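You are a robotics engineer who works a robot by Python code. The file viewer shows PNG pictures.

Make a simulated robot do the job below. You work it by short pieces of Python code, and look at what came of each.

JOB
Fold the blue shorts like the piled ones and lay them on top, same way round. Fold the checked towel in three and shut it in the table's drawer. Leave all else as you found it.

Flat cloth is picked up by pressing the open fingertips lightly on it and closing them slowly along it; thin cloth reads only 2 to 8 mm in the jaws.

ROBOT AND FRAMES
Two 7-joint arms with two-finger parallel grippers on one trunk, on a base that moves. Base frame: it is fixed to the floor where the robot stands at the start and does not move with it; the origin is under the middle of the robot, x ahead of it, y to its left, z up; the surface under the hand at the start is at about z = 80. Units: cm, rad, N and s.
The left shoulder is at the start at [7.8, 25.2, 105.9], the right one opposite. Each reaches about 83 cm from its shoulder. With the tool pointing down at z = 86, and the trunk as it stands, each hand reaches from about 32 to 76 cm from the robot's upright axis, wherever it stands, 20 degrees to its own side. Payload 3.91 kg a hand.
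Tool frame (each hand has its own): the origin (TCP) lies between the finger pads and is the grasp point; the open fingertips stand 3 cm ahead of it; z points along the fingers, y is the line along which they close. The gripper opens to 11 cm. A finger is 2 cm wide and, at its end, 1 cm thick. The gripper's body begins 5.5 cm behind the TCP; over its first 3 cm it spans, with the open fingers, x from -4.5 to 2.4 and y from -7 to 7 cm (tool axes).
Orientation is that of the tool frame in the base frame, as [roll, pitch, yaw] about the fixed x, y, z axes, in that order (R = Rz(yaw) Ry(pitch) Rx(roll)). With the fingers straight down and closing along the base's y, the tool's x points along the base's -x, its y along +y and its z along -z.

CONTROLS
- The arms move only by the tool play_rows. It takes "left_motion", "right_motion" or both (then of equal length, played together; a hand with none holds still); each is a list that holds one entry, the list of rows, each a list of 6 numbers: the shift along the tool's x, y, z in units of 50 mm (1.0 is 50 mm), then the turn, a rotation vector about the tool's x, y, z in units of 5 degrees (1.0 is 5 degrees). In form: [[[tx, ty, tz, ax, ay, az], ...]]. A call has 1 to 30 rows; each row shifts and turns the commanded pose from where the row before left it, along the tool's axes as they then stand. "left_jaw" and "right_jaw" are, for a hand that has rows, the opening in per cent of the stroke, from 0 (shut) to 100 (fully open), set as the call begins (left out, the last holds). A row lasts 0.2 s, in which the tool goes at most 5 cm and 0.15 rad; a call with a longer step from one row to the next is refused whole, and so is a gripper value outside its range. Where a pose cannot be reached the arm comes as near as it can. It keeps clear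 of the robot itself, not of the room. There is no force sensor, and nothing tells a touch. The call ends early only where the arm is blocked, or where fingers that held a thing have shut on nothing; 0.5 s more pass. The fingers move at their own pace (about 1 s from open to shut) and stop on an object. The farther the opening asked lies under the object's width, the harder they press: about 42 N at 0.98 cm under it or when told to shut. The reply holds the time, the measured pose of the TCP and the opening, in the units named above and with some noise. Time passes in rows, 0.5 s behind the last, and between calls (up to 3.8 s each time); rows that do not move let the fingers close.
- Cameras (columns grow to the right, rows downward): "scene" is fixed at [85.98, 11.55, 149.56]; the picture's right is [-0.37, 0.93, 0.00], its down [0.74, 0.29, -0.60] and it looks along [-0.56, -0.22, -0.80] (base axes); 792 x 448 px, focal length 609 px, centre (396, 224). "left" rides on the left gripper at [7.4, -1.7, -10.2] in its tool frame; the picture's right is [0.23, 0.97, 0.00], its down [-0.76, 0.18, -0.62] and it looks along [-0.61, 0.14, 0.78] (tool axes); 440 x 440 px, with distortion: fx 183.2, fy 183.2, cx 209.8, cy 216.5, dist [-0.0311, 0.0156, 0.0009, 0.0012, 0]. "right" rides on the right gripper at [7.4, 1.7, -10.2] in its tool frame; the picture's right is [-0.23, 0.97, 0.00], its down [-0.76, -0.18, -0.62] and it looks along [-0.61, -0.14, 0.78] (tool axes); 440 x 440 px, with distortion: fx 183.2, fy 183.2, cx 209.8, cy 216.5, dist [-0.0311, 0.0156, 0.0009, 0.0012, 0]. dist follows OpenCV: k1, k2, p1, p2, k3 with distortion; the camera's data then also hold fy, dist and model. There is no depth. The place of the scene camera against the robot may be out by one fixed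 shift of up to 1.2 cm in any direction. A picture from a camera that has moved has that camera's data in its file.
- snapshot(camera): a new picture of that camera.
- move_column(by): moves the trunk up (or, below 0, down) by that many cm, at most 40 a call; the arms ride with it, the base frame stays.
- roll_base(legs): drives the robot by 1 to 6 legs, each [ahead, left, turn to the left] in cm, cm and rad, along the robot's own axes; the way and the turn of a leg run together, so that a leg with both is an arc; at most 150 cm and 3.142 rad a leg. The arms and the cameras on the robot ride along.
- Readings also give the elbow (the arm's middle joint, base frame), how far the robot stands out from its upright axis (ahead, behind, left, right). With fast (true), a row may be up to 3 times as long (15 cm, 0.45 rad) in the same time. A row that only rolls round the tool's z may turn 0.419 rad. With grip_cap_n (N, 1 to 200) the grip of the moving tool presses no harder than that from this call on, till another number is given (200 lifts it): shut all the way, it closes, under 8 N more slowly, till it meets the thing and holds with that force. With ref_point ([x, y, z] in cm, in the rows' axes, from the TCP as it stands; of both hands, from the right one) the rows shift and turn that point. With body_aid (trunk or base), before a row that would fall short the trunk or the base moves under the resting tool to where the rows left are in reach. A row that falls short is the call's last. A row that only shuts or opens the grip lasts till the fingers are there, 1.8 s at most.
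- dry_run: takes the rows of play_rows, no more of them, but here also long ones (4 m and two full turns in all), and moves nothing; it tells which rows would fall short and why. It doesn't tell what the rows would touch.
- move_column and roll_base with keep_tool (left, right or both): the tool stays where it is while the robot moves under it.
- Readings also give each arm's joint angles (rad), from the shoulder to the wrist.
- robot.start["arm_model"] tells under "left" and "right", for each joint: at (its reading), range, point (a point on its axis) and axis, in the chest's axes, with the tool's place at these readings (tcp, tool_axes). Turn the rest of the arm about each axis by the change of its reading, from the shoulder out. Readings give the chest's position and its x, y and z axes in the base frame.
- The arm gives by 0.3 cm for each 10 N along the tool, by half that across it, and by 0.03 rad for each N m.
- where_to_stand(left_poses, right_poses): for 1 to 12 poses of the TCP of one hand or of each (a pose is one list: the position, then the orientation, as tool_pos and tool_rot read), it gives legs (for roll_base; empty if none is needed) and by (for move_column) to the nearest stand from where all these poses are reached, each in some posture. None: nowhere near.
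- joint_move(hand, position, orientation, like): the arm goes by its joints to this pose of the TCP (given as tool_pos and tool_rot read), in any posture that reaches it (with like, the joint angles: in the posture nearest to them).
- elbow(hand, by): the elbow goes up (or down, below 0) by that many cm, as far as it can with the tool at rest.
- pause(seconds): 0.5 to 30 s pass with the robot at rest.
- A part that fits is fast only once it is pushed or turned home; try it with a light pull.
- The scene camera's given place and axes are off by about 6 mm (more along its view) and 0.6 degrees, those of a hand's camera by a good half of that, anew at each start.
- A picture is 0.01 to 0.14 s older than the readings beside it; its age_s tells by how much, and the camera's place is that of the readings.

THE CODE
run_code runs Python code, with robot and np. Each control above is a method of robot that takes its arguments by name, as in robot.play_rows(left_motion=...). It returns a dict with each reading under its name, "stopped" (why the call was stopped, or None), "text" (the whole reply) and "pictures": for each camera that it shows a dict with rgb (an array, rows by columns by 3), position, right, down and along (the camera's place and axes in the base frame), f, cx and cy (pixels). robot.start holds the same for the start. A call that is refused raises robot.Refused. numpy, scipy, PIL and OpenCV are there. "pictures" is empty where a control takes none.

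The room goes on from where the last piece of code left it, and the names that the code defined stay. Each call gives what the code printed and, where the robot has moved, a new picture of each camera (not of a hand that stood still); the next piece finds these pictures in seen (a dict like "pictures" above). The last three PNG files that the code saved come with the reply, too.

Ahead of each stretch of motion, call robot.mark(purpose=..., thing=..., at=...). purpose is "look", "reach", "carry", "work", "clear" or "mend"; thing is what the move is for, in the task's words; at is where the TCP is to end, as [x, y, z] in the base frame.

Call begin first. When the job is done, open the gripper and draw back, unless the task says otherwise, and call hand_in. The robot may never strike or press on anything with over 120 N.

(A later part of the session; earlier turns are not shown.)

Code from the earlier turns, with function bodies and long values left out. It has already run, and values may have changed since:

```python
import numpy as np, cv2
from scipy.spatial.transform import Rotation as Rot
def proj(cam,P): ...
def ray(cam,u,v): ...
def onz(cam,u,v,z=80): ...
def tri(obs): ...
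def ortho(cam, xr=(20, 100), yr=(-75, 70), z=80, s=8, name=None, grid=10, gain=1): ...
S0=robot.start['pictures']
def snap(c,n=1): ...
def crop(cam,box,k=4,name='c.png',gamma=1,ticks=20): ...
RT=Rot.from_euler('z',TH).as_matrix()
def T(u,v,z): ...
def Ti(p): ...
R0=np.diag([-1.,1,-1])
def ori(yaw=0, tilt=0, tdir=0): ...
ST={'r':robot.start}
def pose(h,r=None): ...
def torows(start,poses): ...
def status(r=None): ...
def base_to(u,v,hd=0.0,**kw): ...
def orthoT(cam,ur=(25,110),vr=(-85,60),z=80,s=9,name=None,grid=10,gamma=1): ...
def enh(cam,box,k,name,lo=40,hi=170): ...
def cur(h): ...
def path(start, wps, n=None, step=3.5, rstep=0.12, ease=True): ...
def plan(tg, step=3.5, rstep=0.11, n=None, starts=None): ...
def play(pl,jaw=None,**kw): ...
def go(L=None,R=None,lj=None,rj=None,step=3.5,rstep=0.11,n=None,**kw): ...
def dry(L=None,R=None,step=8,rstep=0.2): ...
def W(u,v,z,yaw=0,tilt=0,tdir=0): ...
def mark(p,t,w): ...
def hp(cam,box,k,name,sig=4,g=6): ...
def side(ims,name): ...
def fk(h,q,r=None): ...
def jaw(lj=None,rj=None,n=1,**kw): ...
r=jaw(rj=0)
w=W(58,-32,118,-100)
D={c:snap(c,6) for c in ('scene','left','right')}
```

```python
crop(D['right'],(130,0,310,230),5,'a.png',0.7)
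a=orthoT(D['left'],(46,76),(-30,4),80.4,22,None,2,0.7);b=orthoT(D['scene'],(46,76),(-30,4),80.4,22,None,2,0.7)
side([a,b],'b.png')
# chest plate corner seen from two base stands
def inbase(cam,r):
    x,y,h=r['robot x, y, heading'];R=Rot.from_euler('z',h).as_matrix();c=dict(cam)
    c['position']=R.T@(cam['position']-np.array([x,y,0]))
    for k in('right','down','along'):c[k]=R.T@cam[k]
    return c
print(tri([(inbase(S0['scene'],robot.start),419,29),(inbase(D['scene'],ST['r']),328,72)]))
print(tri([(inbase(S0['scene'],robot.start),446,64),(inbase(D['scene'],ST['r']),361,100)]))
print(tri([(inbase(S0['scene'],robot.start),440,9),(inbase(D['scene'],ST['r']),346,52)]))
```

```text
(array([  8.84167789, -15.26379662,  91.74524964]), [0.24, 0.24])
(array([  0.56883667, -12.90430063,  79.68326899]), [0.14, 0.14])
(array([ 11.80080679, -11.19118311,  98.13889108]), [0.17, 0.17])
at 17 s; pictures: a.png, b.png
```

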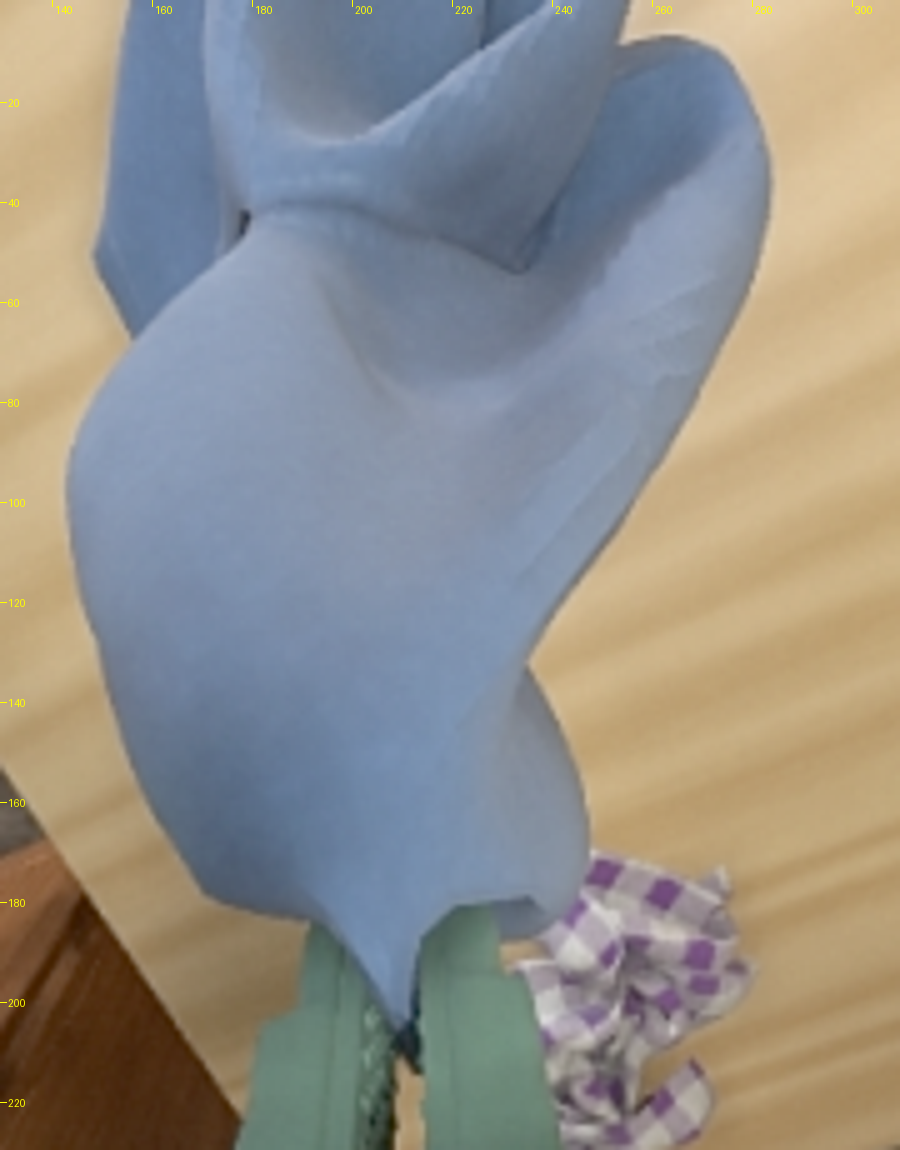

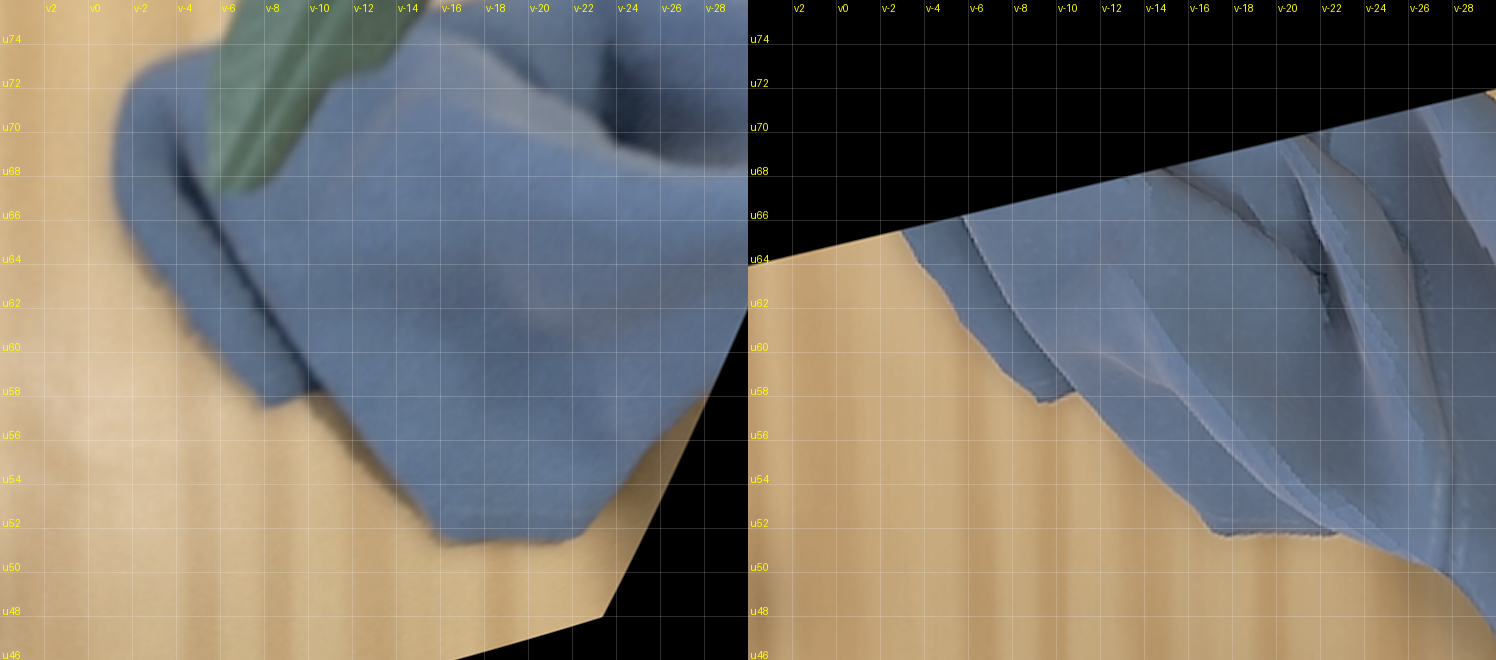

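```python
def Wt(u,v,z,yaw=0,tilt=0,tdir=0,back=0):
    R=ori(yaw,tilt,tdir);return (T(u,v,z)-(3+back)*R[:,2],R)
def tip(h):
    p,R=pose(h);return Ti(p+3*R[:,2])
w=Wt(59.8,-8.6,80.35,130,25,-50);pre=Wt(59.8,-8.6,80.35,130,25,-50,back=7)
dry(L=[pre,w])
mark('reach','blue shorts',w)
go(L=[pre,w],lj=64,rstep=0.14);status();print(tip('left'))
```

```text
24 rows: every row is in reach
left off by [-0.02 -0.03  0.38] 0.013
left T [58.96 -7.66 83.45] z [ 0.28 -0.32 -0.9 ] y [-0.77 -0.64 -0.01] w 6.98 elb [ 48.  27. 112.] q [ 2.37  0.49 -1.99  2.02 -1.85  0.86  0.76]
right T [ 57.9  -32.02 118.07] z [ 0.  0. -1.] y [ 0.98 -0.18  0.  ] w 0.65 elb [ 40. -54. 125.] q [ 2.87  0.62 -1.66  1.51 -0.98  1.92 -0.42]
t 21.8 base [ 10.3 -12.4] 0.01 chest [ 16.3 -12.1 106.9] out [53.0, 31.0, 46.0, 49.0] trunk [-32.1, 19.3] stopped None
[59.80428044 -8.62193695 80.73596021]
at 22 s; pictures: scene, left
```

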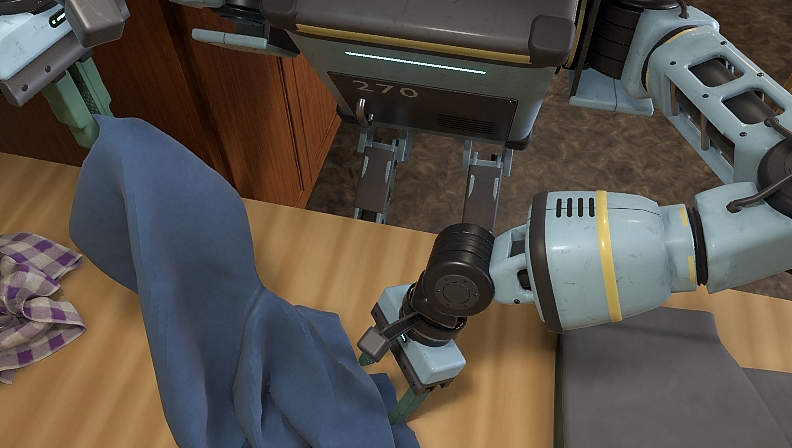

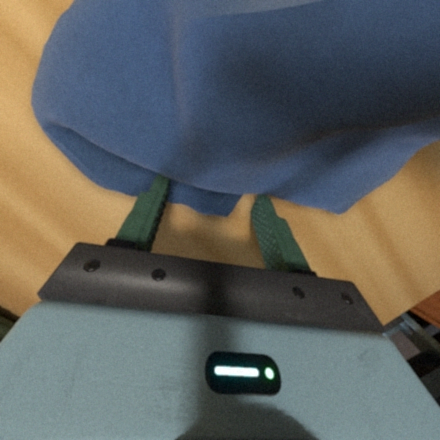

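```python
jaw(lj=0)
if ST['r']['left_width']>0.15:
    w=Wt(56,2,92,125,20,-55)
    mark('work','blue shorts',w)
    go(L=[Wt(58.5,-6,82.5,130,25,-50),w],step=2.5);status()
```

```text
t 27.8 widths 0.52 0.65 z 83.47 118.02
left T [55.37  2.87 94.88] z [ 0.2  -0.28 -0.94] y [-0.82 -0.57 -0.  ] w 0.49 elb [ 39.  36. 116.] q [ 2.62  0.85 -1.91  2.19 -1.4   1.09  0.33]
right T [ 57.98 -32.06 118.04] z [-0.  0. -1.] y [ 0.98 -0.18 -0.  ] w 0.65 elb [ 40. -54. 125.] q [ 2.86  0.62 -1.66  1.51 -0.98  1.92 -0.42]
t 30.1 base [ 10.3 -12.4] 0.01 chest [ 16.3 -12.1 107. ] out [53.0, 31.0, 55.0, 49.0] trunk [-32.1, 19.3] stopped None
at 30 s; pictures: scene, left
```

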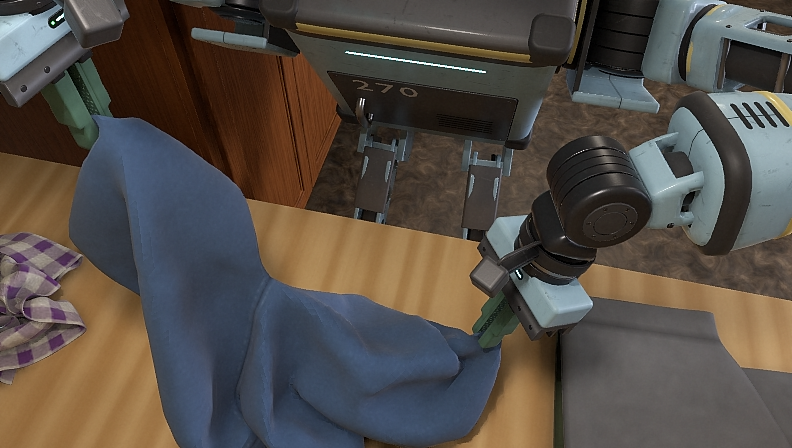

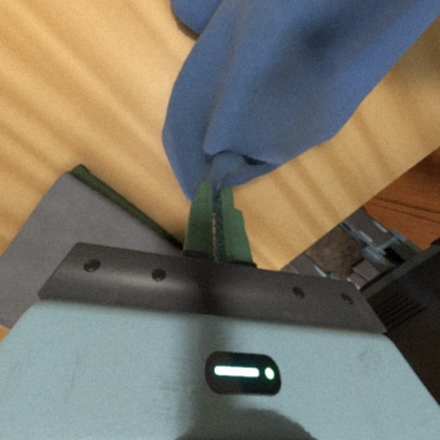

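```python
def ori2(close_az,tilt_in,tilt_fwd,h):
    # closing line along u (close_az extra yaw), fingers leaned inwards and forwards (deg)
    s=1 if h=='left' else -1
    R=Rot.from_euler('z',s*90+close_az,degrees=True).as_matrix()@R0
    R=Rot.from_euler('x',-s*tilt_in,degrees=True).as_matrix()@R
    R=Rot.from_euler('y',-tilt_fwd,degrees=True).as_matrix()@R
    return RT@R
def Lp(u,v,z,tin=0,tf=0,az=0,back=0):
    R=ori2(az,tin,tf,'left');return (T(u,v,z)-(3+back)*R[:,2],R)
def Rp(u,v,z,tin=0,tf=0,az=0,back=0):
    R=ori2(az,tin,tf,'right');return (T(u,v,z)-(3+back)*R[:,2],R)
print(Ti(Lp(0,0,0,30,20)[1][:,2]),Ti(Rp(0,0,0,30,20)[1][:,2]))
for tin,tf in ((40,30),(30,45),(50,40)):
    dry(L=[Lp(52,4,112,25,10,15),Lp(48,6,133,tin,tf)],R=[Rp(55,-37,121,10,10,-5),Rp(48,-39,133,tin,tf)])
```

```text
[ 0.29619813 -0.5        -0.81379768] [ 0.29619813  0.5        -0.81379768]
13 rows: every row is in reach
14 rows: every row is in reach
15 rows: every row is in reach
at 30 s; pictures: scene
```

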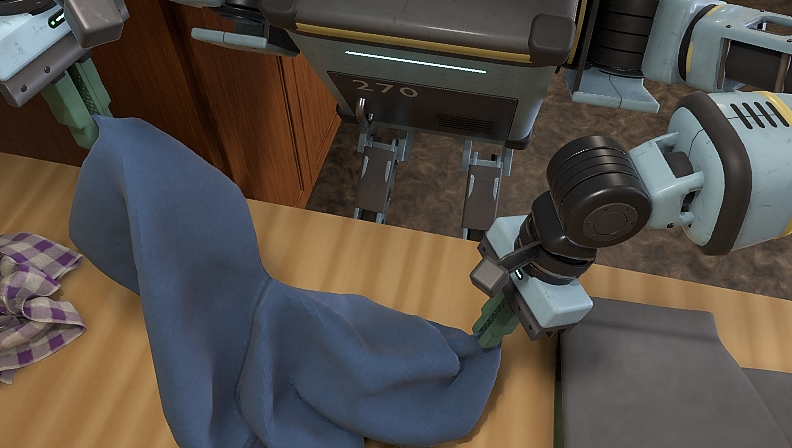

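```python
w=Lp(50,6,133,35,30)
mark('work','blue shorts',w)
go(L=[Lp(53,4,112,25,10,15),w],R=[Rp(55,-37,121,10,10,-5),Rp(50,-39,133,35,30)],step=3.5);status()
```

```text
left T [ 48.78   7.7  135.17] z [ 0.41 -0.57 -0.71] y [-0.87  0.   -0.5 ] w 0.41 elb [ 36.  35. 123.] q [ 2.81  0.78 -0.97  1.6  -1.04  1.75 -0.51]
right T [ 48.73 -40.72 135.17] z [ 0.41  0.57 -0.71] y [ 0.87 -0.    0.5 ] w 0.63 elb [ 34. -63. 121.] q [ 2.84  0.95 -1.    1.52 -0.98  1.86 -0.68]
t 33.4 base [ 10.3 -12.4] 0.01 chest [ 16.4 -12.1 106.9] out [42.0, 31.0, 55.0, 58.0] trunk [-32.1, 19.3] stopped None
at 34 s; pictures: scene, right, left
```

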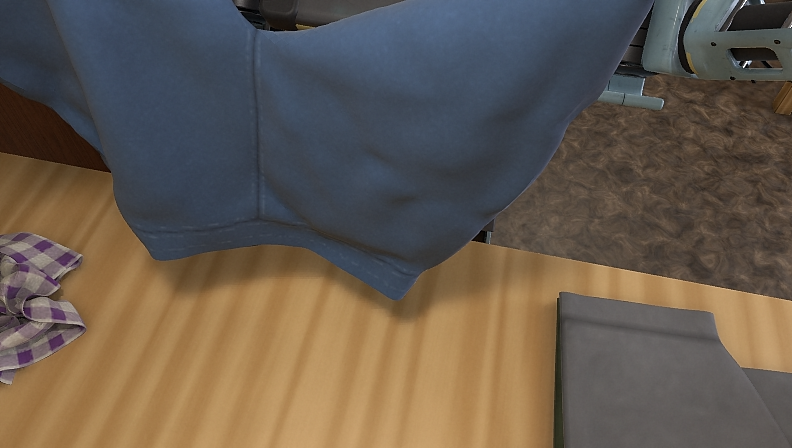

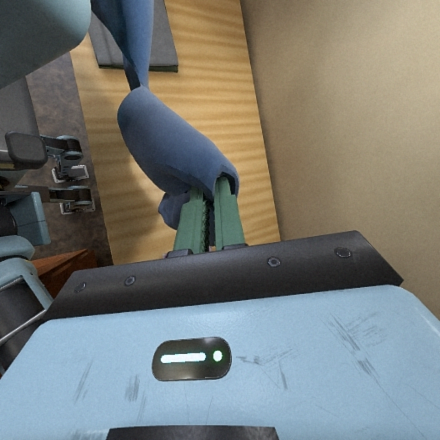

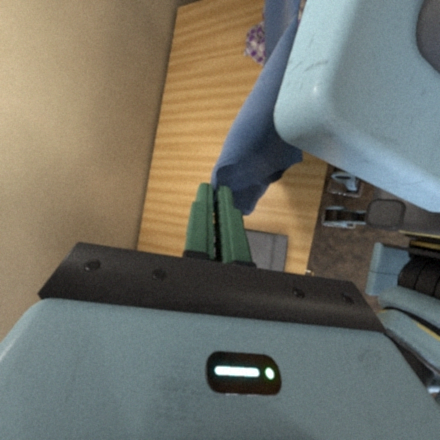

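```python
E={c:snap(c,6) for c in ('scene','left','right')}
def onu(cam,px,py,u):
    o=Ti(cam['position']);d=Ti(ray(cam,px,py));return o+d*(u-o[0])/d[0]
for nm,p in {'crotch':(256,28),'band top':(259,218),'waist mid':(260,245),'waist R':(157,260),'waist L':(399,300),'hipL':(570,125),'hipR':(110,175)}.items(): print(nm,onu(E['scene'],*p,50).round(1))
crop(E['scene'],(0,0,680,330),2.3,'a.png',0.65)
crop(E['right'],(70,0,270,260),4,'b.png',0.65)
crop(E['left'],(190,0,380,280),4,'c.png',0.65)
```

```text
crotch [ 50.  -20.9 121.3]
band top [ 50.  -25.4  95.9]
waist mid [ 50.  -26.4  90.4]
waist R [ 50.  -42.7  81.6]
waist L [50.  -9.4 84.2]
hipL [ 50.    4.1 116.5]
hipR [ 50.  -42.6  98.7]
at 39 s; pictures: a.png, b.png, c.png
```

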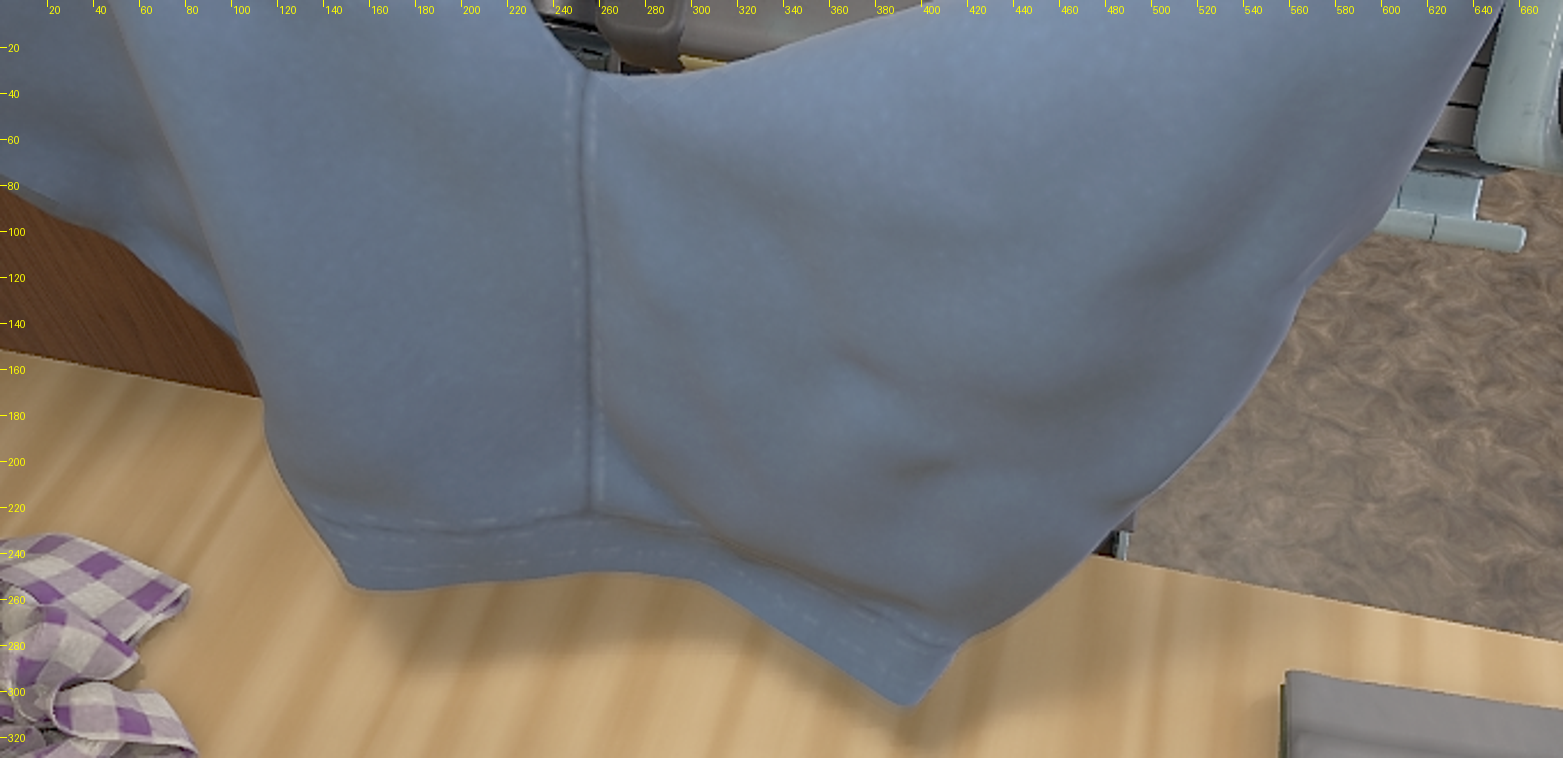

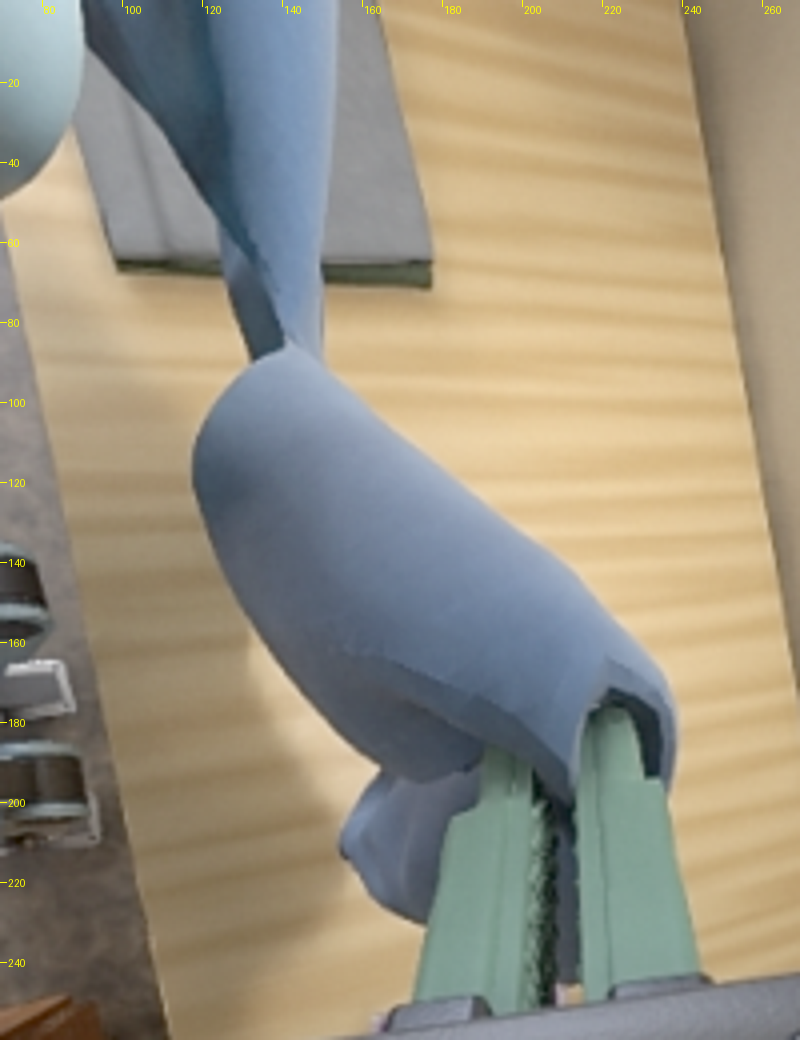

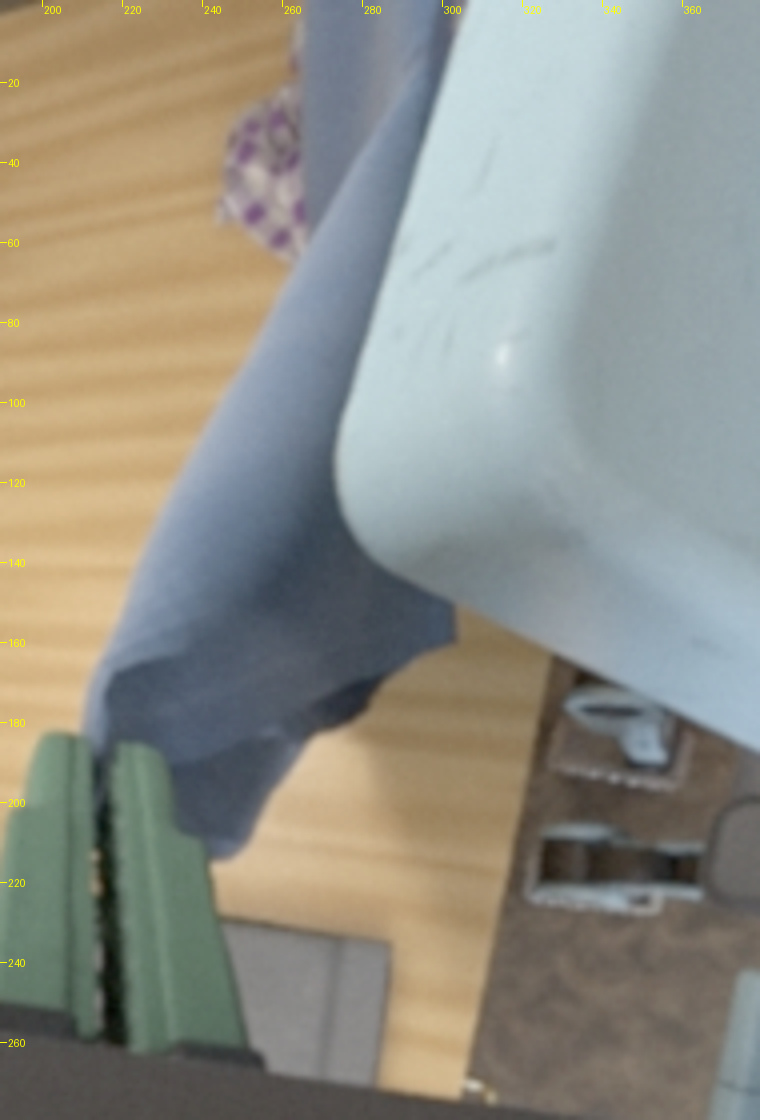

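```python
for c in('left','right'): print(c,Ti(E[c]['position']).round(1))
print(Ti(ray(E['left'],275,120)).round(2),Ti(ray(E['right'],85,20)).round(2))
Lw=[Lp(39,11,133,35,10),Lp(41,11,127,32,10),Lp(62,11,103,20,5),Lp(84,11,83,5,15)]
Rw=[Rp(39,-35,133,35,10),Rp(41,-35,127,32,10),Rp(62,-35,103,20,5),Rp(84,-35,83,5,15)]
dry(L=Lw,R=Rw)
for tf in (0,10,20,30,40):
    print(tf,end=' ');dry(L=[Lp(62,11,103,20,5),Lp(88,11,83,5,tf)],R=[Rp(62,-35,103,20,5),Rp(88,-35,83,5,tf)])
```

```text
left [ 43.9   7.6 146.9]
right [ 44.1 -40.4 146.9]
[ 0.12 -0.45 -0.88] [-0.03  0.7  -0.71]
24 rows: every row is in reach
0 20 rows: left hand would fall short: row 18, 19, 20 (row 18: the arm is stretched; short by 1.9 cm and 0.017 rad; no clear posture reaches the last pose from here; it does with the base 10.0 cm ahead and 0.0 to the left and the trunk moved by -15.0; with body_aid the robot looks for a place from which the rows are in reach)
right hand would fall short: row 18, 19, 20 (row 18: the arm is stretched; short by 1.4 cm and 0.017 rad; no clear posture reaches the last pose from here; it does with the base 10.0 cm ahead and 0.0 to the left; with body_aid the robot looks for a place from which the rows are in reach)
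10 20 rows: left hand would fall short: row 19, 20 (row 19: the arm is stretched; short by 0.9 cm and 0.0 rad; no clear posture reaches the last pose from here; it does with the base 10.0 cm ahead and 0.0 to the left; it does with the tool turned by [0.07, -0.524, 0.052] rad about the base axes; with body_aid the robot looks for a place from which the rows are in reach)
right hand would fall short: row 19, 20 (row 19: the arm is stretched; short by 0.4 cm and 0.0 rad; the last pose is in reach with the trunk moved by -15.0 cm; with body_aid the robot looks for a place from which the rows are in reach)
20 20 rows: every row is in reach
30 20 rows: every row is in reach
40 20 rows: every row is in reach
at 39 s; pictures: scene
```

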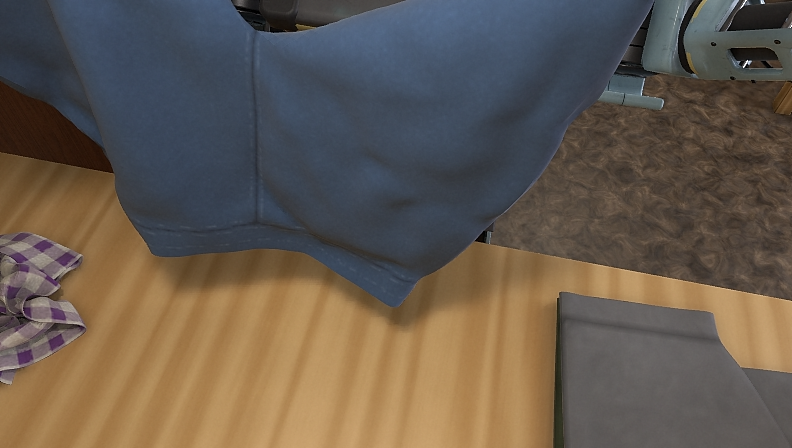

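```python
for u0,tf in ((85,55),(88,65),(90,70)):
    Lw=[Lp(u0-3,8,132,15,tf),Lp(u0,8,127,10,tf),Lp(u0-25,8,102,12,30),Lp(39,8,82.5,10,5)]
    Rw=[Rp(u0-3,-35,132,15,tf),Rp(u0,-35,127,10,tf),Rp(u0-25,-35,102,12,30),Rp(39,-35,82.5,10,5)]
    print(u0,tf,end=' ');dry(L=Lw,R=Rw)
```

```text
85 55 28 rows: left hand would fall short: row 24, 25, 26, 27, 28 (row 24: joint 4 at its end (1 is at the shoulder); short by 1.8 cm and 0.017 rad; the last pose is in reach with the trunk moved by 15.0 cm; with body_aid the robot looks for a place from which the rows are in reach)
right hand would fall short: row 24, 25, 26, 27, 28 (row 24: joint 4 at its end (1 is at the shoulder); short by 2.4 cm and 0.035 rad; the last pose is in reach with the trunk moved by 15.0 cm; with body_aid the robot looks for a place from which the rows are in reach)
88 65 28 rows: left hand would fall short: row 25, 26, 27, 28 (row 25: joint 4 at its end (1 is at the shoulder); short by 3.7 cm and 0.052 rad; the last pose is in reach with the trunk moved by 15.0 cm; with body_aid the robot looks for a place from which the rows are in reach)
right hand would fall short: row 24, 25, 26, 27, 28 (row 24: joint 4 at its end (1 is at the shoulder); short by 1.0 cm and 0.017 rad; the last pose is in reach with the trunk moved by 15.0 cm; with body_aid the robot looks for a place from which the rows are in reach)
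90 70 28 rows: left hand would fall short: row 25, 26, 27, 28 (row 25: joint 4 at its end (1 is at the shoulder); short by 3.1 cm and 0.035 rad; the last pose is in reach with the trunk moved by 15.0 cm; with body_aid the robot looks for a place from which the rows are in reach)
right hand would fall short: row 25, 26, 27, 28 (row 25: joint 4 at its end (1 is at the shoulder); short by 3.7 cm and 0.052 rad; the last pose is in reach with the trunk moved by 15.0 cm; with body_aid the robot looks for a place from which the rows are in reach)
at 39 s; pictures: scene
```

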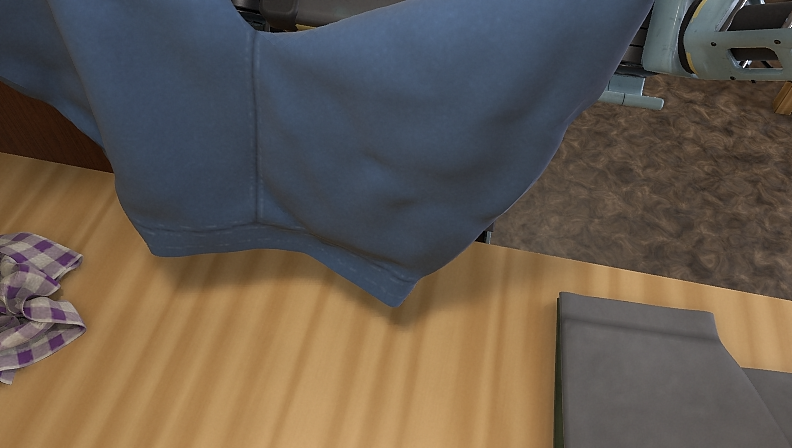

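```python
Lw=[Lp(86,7.5,133,15,65),Lp(90,7.5,127,10,65),Lp(66,7.5,103,12,25),Lp(42,7.5,82.5,10,-15)]
Rw=[Rp(86,-35.5,133,15,65),Rp(90,-35.5,127,10,65),Rp(66,-35.5,103,12,25),Rp(42,-35.5,82.5,10,-15)]
def ok(L=None,R=None):
    tg={}
    if L is not None: tg['left']=L
    if R is not None: tg['right']=R
    pl=plan(tg);N=len(next(iter(pl.values())))
    idx=sorted(set(np.linspace(0,N-1,min(N,28)).round().astype(int)))
    r=robot.dry_run(**{h+'_motion':[torows(cur(h),[ps[i] for i in idx])] for h,ps in pl.items()})
    g='every row is in reach'==r['text'].strip()
    if not g: print(len(idx),r['text'])
    return g
if ok(Lw,Rw):
    mark('work','blue shorts',Lw[-1])
    go(L=Lw[:2],R=Rw[:2],step=3.5)
    F1=snap('scene')
    go(L=Lw[2:],R=Rw[2:],step=3.2);status()
```

```text
left T [42.76  8.07 85.46] z [-0.26 -0.17 -0.95] y [-0.97  0.    0.26] w 0.25 elb [ 37.  40. 104.] q [ 2.05  1.03 -1.56  2.36 -1.35  1.45 -0.25]
right T [ 42.71 -36.06  85.4 ] z [-0.26  0.17 -0.95] y [ 0.97 -0.   -0.26] w 0.59 elb [ 34. -67. 105.] q [ 2.06  1.19 -1.58  2.38 -1.34  1.47 -0.36]
t 47.4 base [ 10.3 -12.4] 0.01 chest [ 16.4 -12.2 107. ] out [43.0, 31.0, 58.0, 61.0] trunk [-32.1, 19.3] stopped None
at 48 s; pictures: scene, right, left
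```

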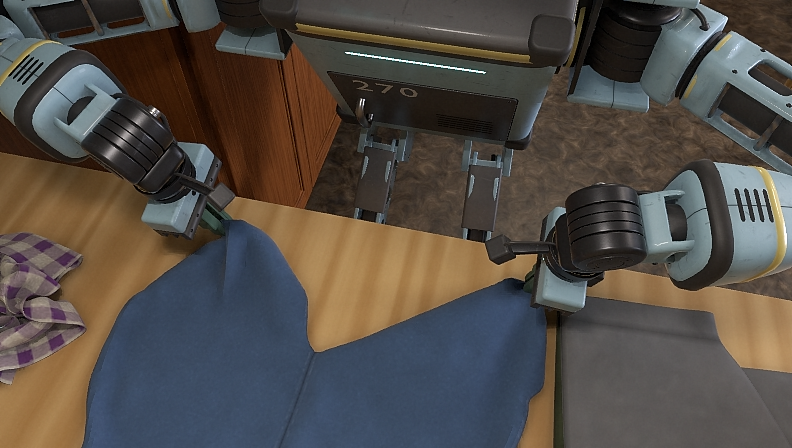

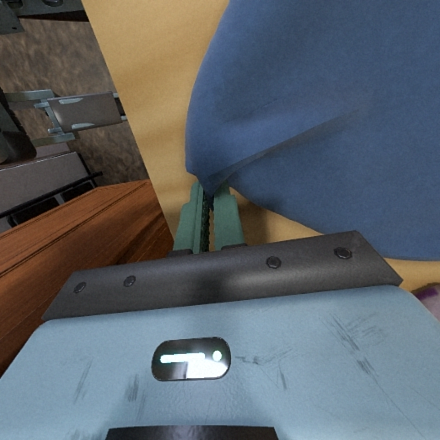

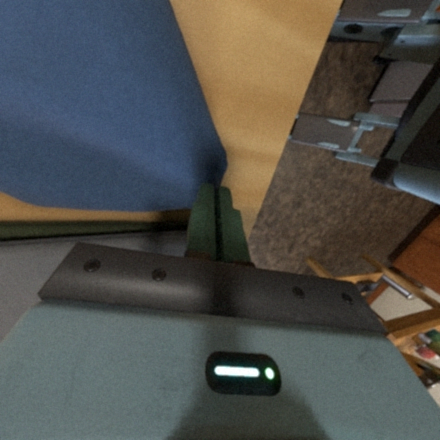

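```python
G={c:snap(c,4) for c in ('scene','left','right')}
orthoT(G['scene'],(30,80),(-65,25),80.5,14,'a.png',5,0.65)
side([crop(G['left'],(0,0,330,260),2.4,None,0.65),crop(G['right'],(110,0,440,280),2.4,None,0.65)],'b.png')
```

```text
at 48 s; pictures: a.png, b.png
```

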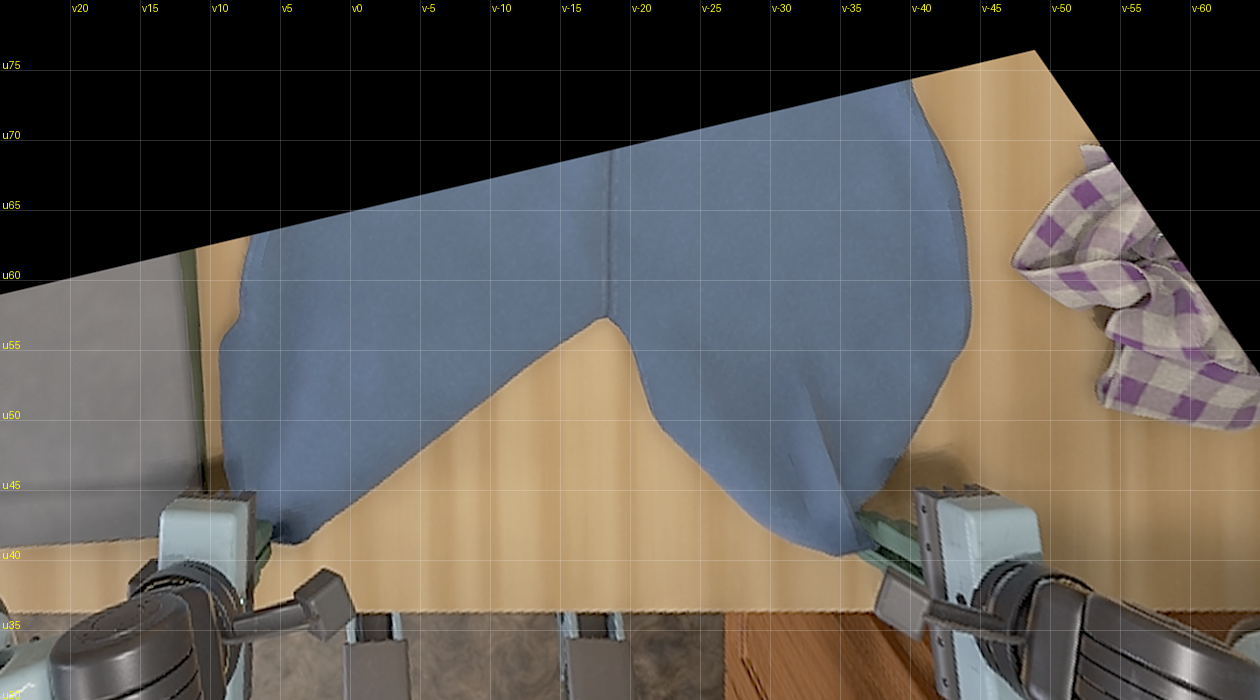

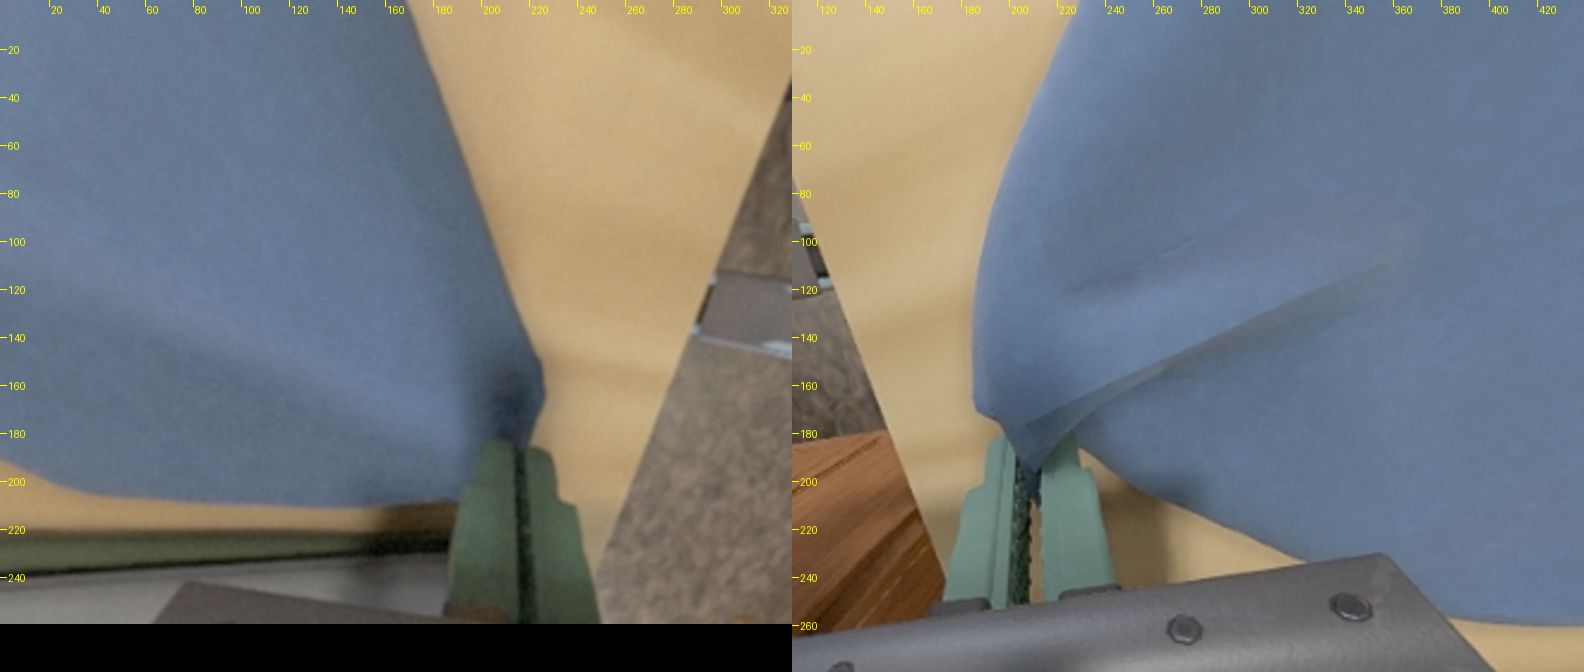

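```python
mark('clear','blue shorts',Lp(42,7.5,90,10,-12))
jaw(lj=30,rj=30)
Lw=[Lp(43,8,89,10,-12),Wt(62,5,101,140,8,0),Wt(80,1,100,180,25,0)]
Rw=[Rp(43,-36,89,10,-12),Wt(62,-37,101,-140,8,0),Wt(80,-37,100,-180,25,0)]
if ok(Lw,Rw):
    mark('reach','blue shorts',Lw[-1])
    go(L=Lw,R=Rw,lj=64,rj=64,rstep=0.13);status()
H={c:snap(c,6) for c in ('scene','left','right')}
side([orthoT(H['left'],(60,108),(-50,20),80.4,11,None,5,0.7),orthoT(H['right'],(60,108),(-55,15),80.4,11,None,5,0.7)],'a.png')
```

```text
t 48.2 widths 3.26 3.29 z 85.43 85.38
left T [ 78.68   0.99 102.79] z [ 0.42 -0.   -0.91] y [-0. -1.  0.] w 7.06 elb [ 49.  22. 115.] q [ 2.42  0.36 -1.6   1.22 -1.68  1.44  0.86]
right T [ 78.76 -36.98 102.74] z [ 0.42 -0.   -0.91] y [-0. -1.  0.] w 7.0 elb [ 46. -54. 113.] q [ 2.4   0.63 -1.57  1.31 -1.68  1.44  0.7 ]
t 52.0 base [ 10.3 -12.4] 0.01 chest [ 16.4 -12.1 107. ] out [73.0, 31.0, 41.0, 49.0] trunk [-32.1, 19.3] stopped None
at 52 s; pictures: scene, right, left, a.png
```

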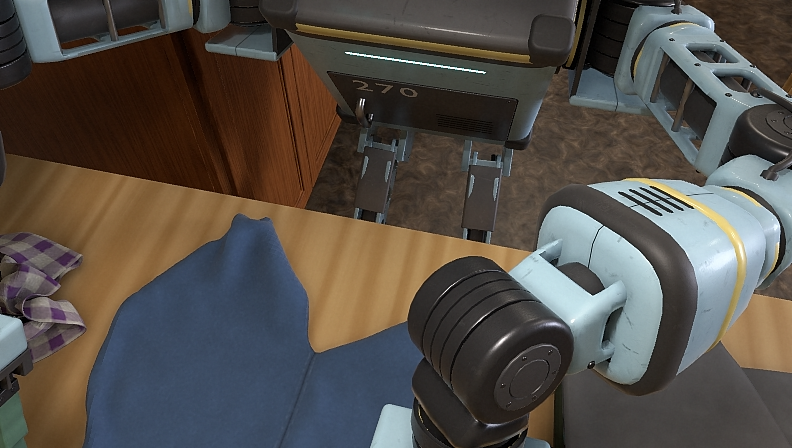

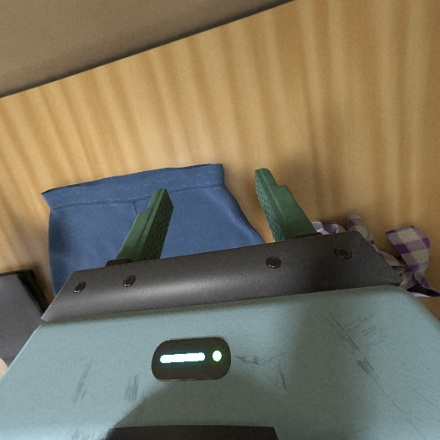

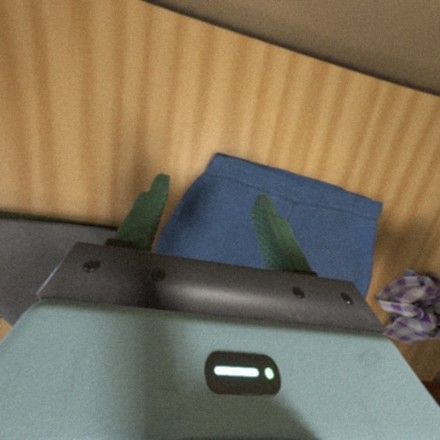

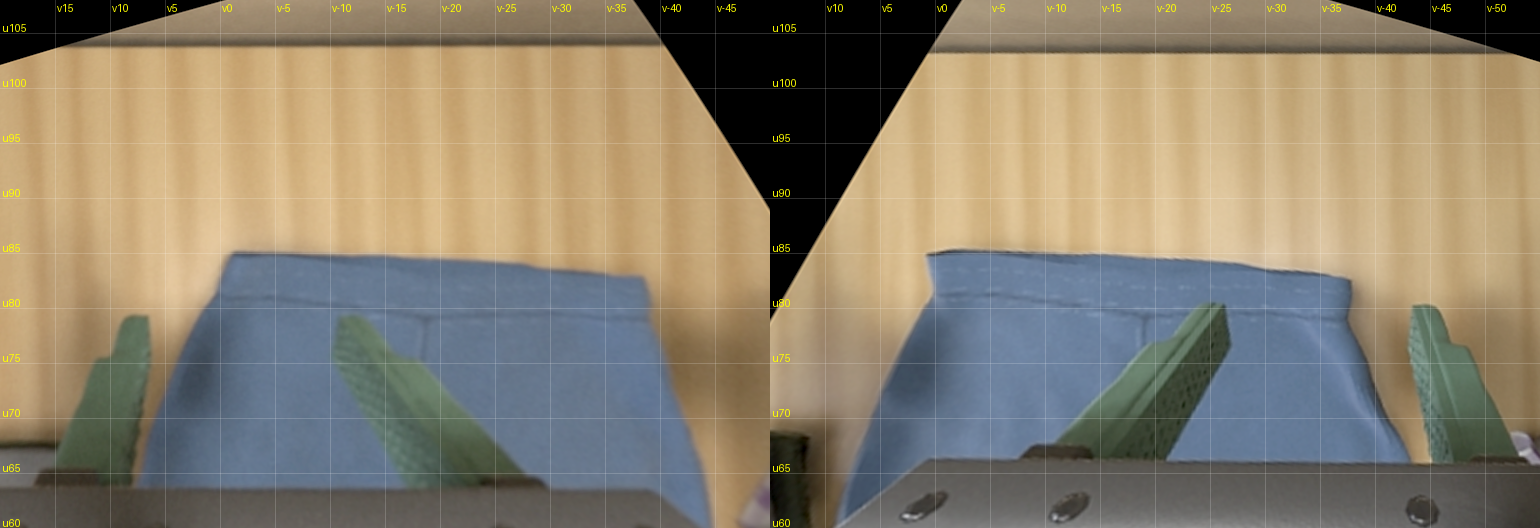

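```python
side([crop(H['left'],(180,130,400,260),3.5,None,0.65),crop(H['right'],(30,140,260,270),3.5,None,0.65)],'a.png')
Lw=[Wt(82.7,-2.2,80.5,180,22,0,back=6),Wt(82.7,-2.2,80.5,180,22,0)]
Rw=[Wt(80.6,-36,80.4,-180,22,0,back=6),Wt(80.6,-36,80.4,-180,22,0)]
if ok(Lw,Rw):
    mark('reach','blue shorts',Lw[-1])
    go(L=Lw,R=Rw,step=2.8);print(tip('left'),tip('right'))
```

```text
[82.64593492 -2.31640032 80.64849737] [ 80.53906088 -35.98260282  80.39073326]
at 54 s; pictures: scene, right, left, a.png
```

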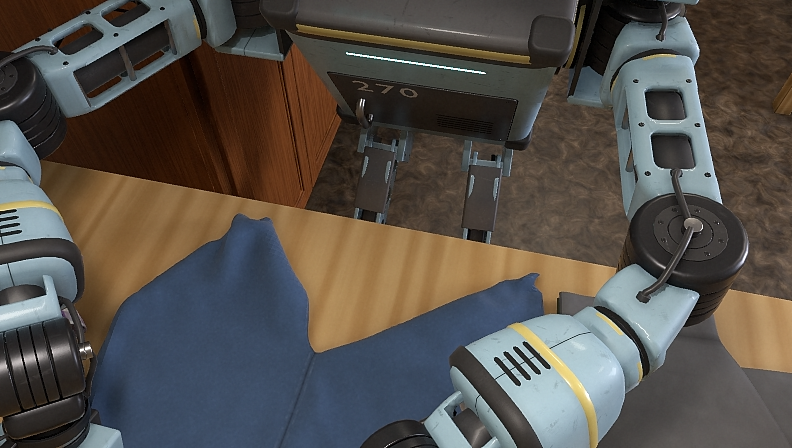

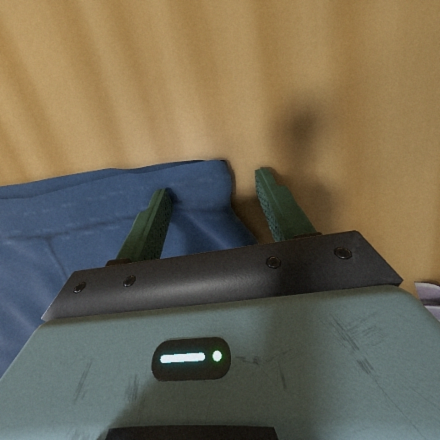

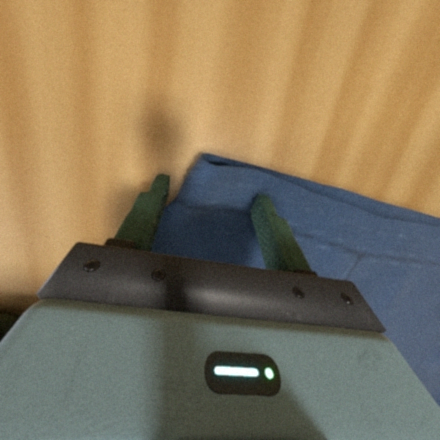

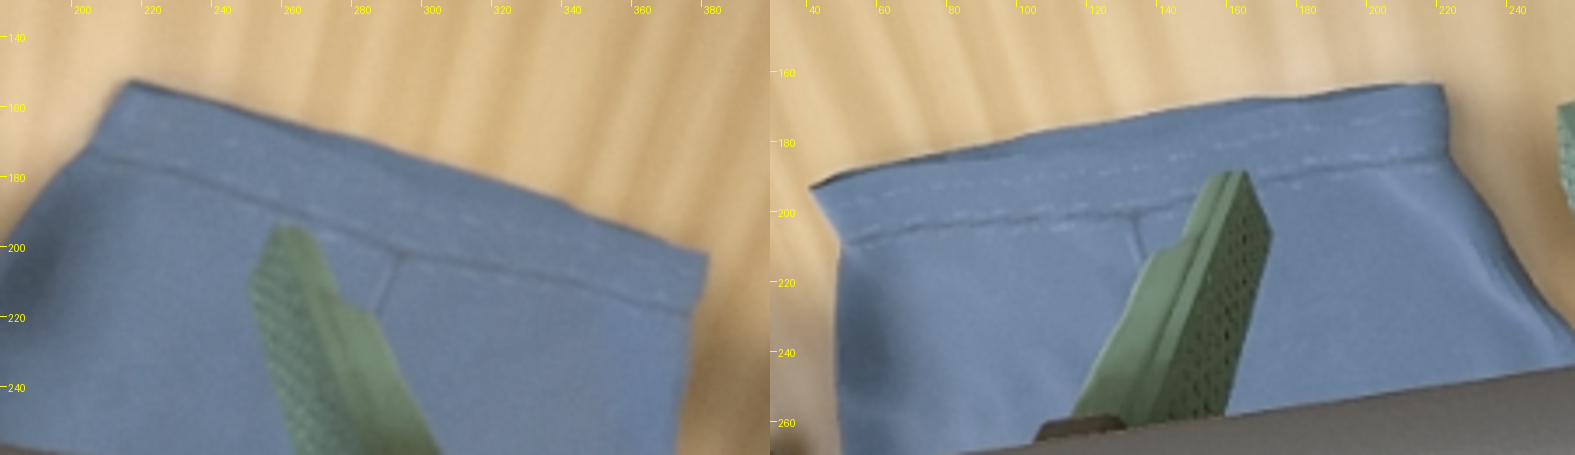

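```python
mark('work','blue shorts',Wt(82.7,-3.7,80.5,180,22,0))
go(L=[Wt(82.7,-3.7,80.5,180,22,0)],R=[Wt(80.6,-34.5,80.15,-180,22,0)],lj=0,rj=0,n=4)
print(tip('left'),tip('right'),ST['r']['left_width'],ST['r']['right_width'])
```

```text
left off by [-0.06 -0.16  0.27] 0.005
[82.6534671  -3.86376049 80.77413716] [ 80.52523883 -34.51683035  80.2018641 ] 0.85 0.31
at 56 s; pictures: scene, right, left
```

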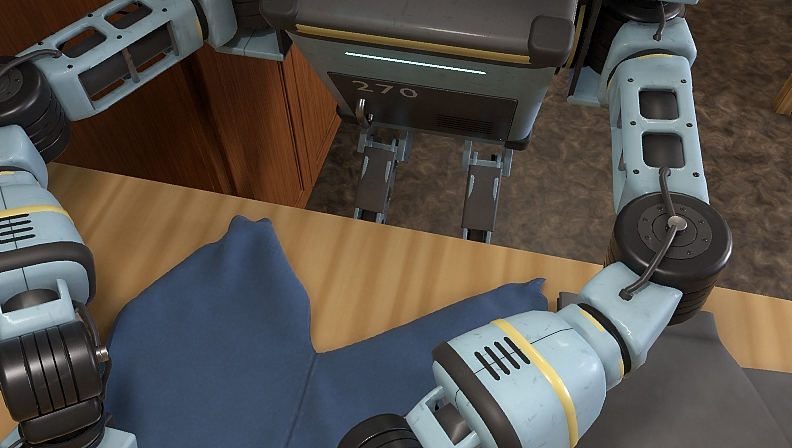

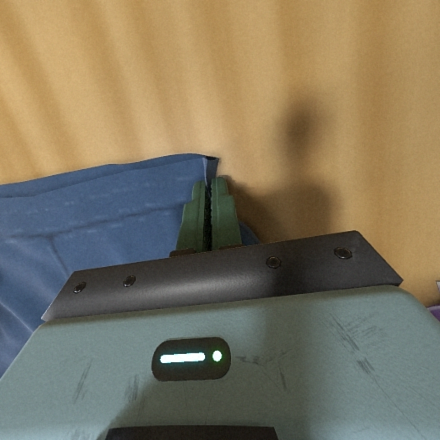

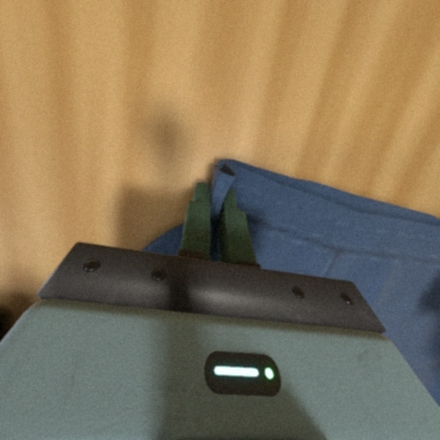

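```python
I={c:snap(c,6) for c in ('left','right')}
side([crop(I['left'],(160,130,290,260),6,None,0.6),crop(I['right'],(140,130,270,260),6,None,0.6)],'a.png')
```

```text
at 56 s; pictures: a.png
```

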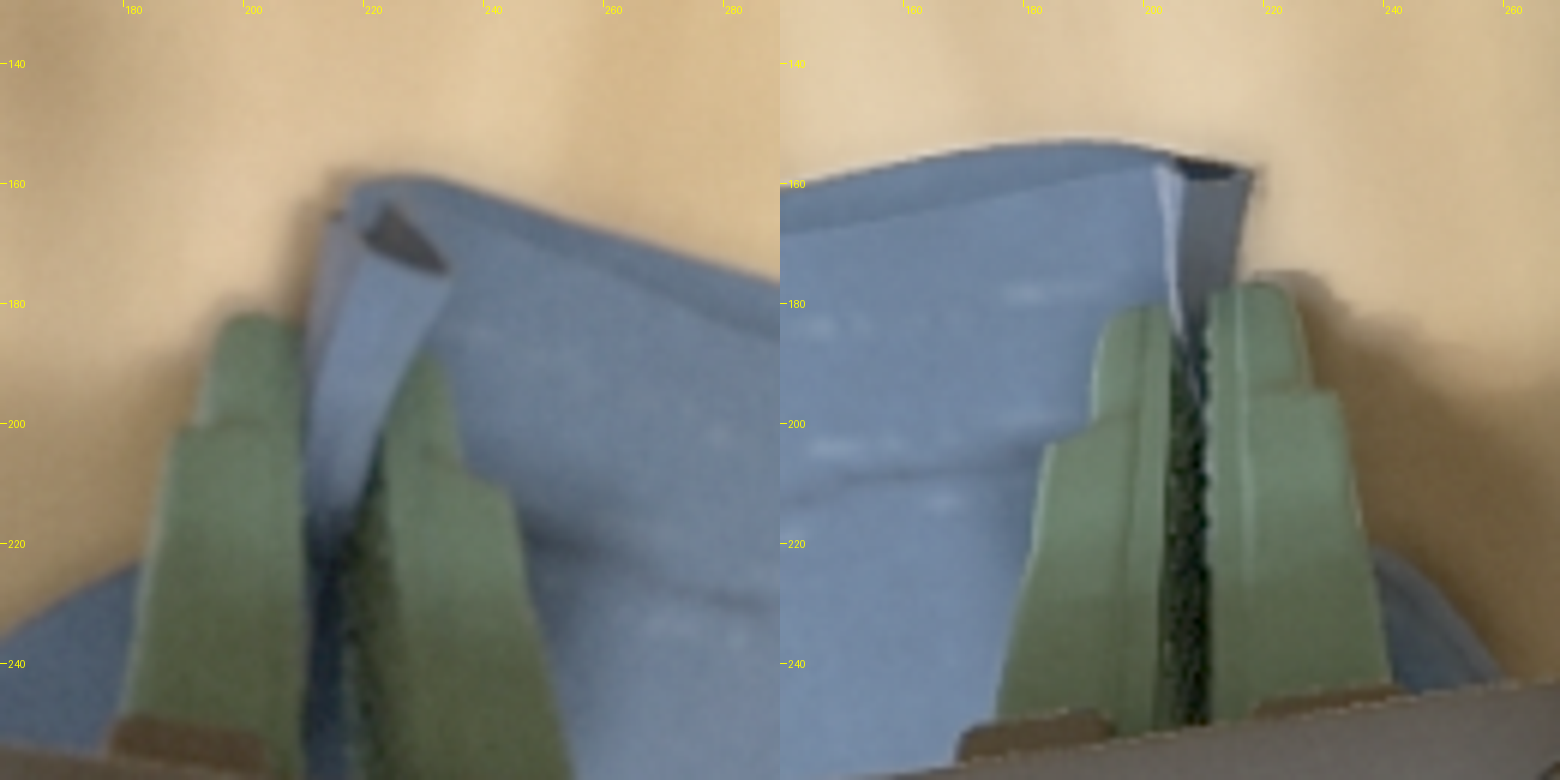

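```python
Lw=[Wt(83,-4,88,180,25,0),Wt(86,-4.5,110,180,45,0),Wt(88,-4.5,132,180,65,0)]
Rw=[Wt(81.5,-34.5,88,-180,25,0),Wt(86,-35,110,-180,45,0),Wt(88,-35,132,-180,65,0)]
if ok(Lw,Rw):
    mark('work','blue shorts',Lw[-1])
    go(L=Lw,R=Rw,step=3.2);status()
```

```text
left T [ 85.32  -4.54 133.29] z [ 0.91 -0.   -0.42] y [-0. -1.  0.] w 0.83 elb [ 45.   7. 125.] q [ 2.74 -0.1  -1.49  0.39 -1.91  1.13  0.54]
right T [ 85.22 -34.97 133.29] z [ 0.91 -0.   -0.42] y [-0. -1. -0.] w 0.32 elb [ 45. -46. 124.] q [ 2.7   0.36 -1.43  0.83 -1.94  1.16  0.51]
t 59.4 base [ 10.3 -12.4] 0.01 chest [ 16.4 -12.1 107. ] out [78.0, 31.0, 31.0, 41.0] trunk [-32.1, 19.3] stopped None
at 60 s; pictures: scene, right, left
```

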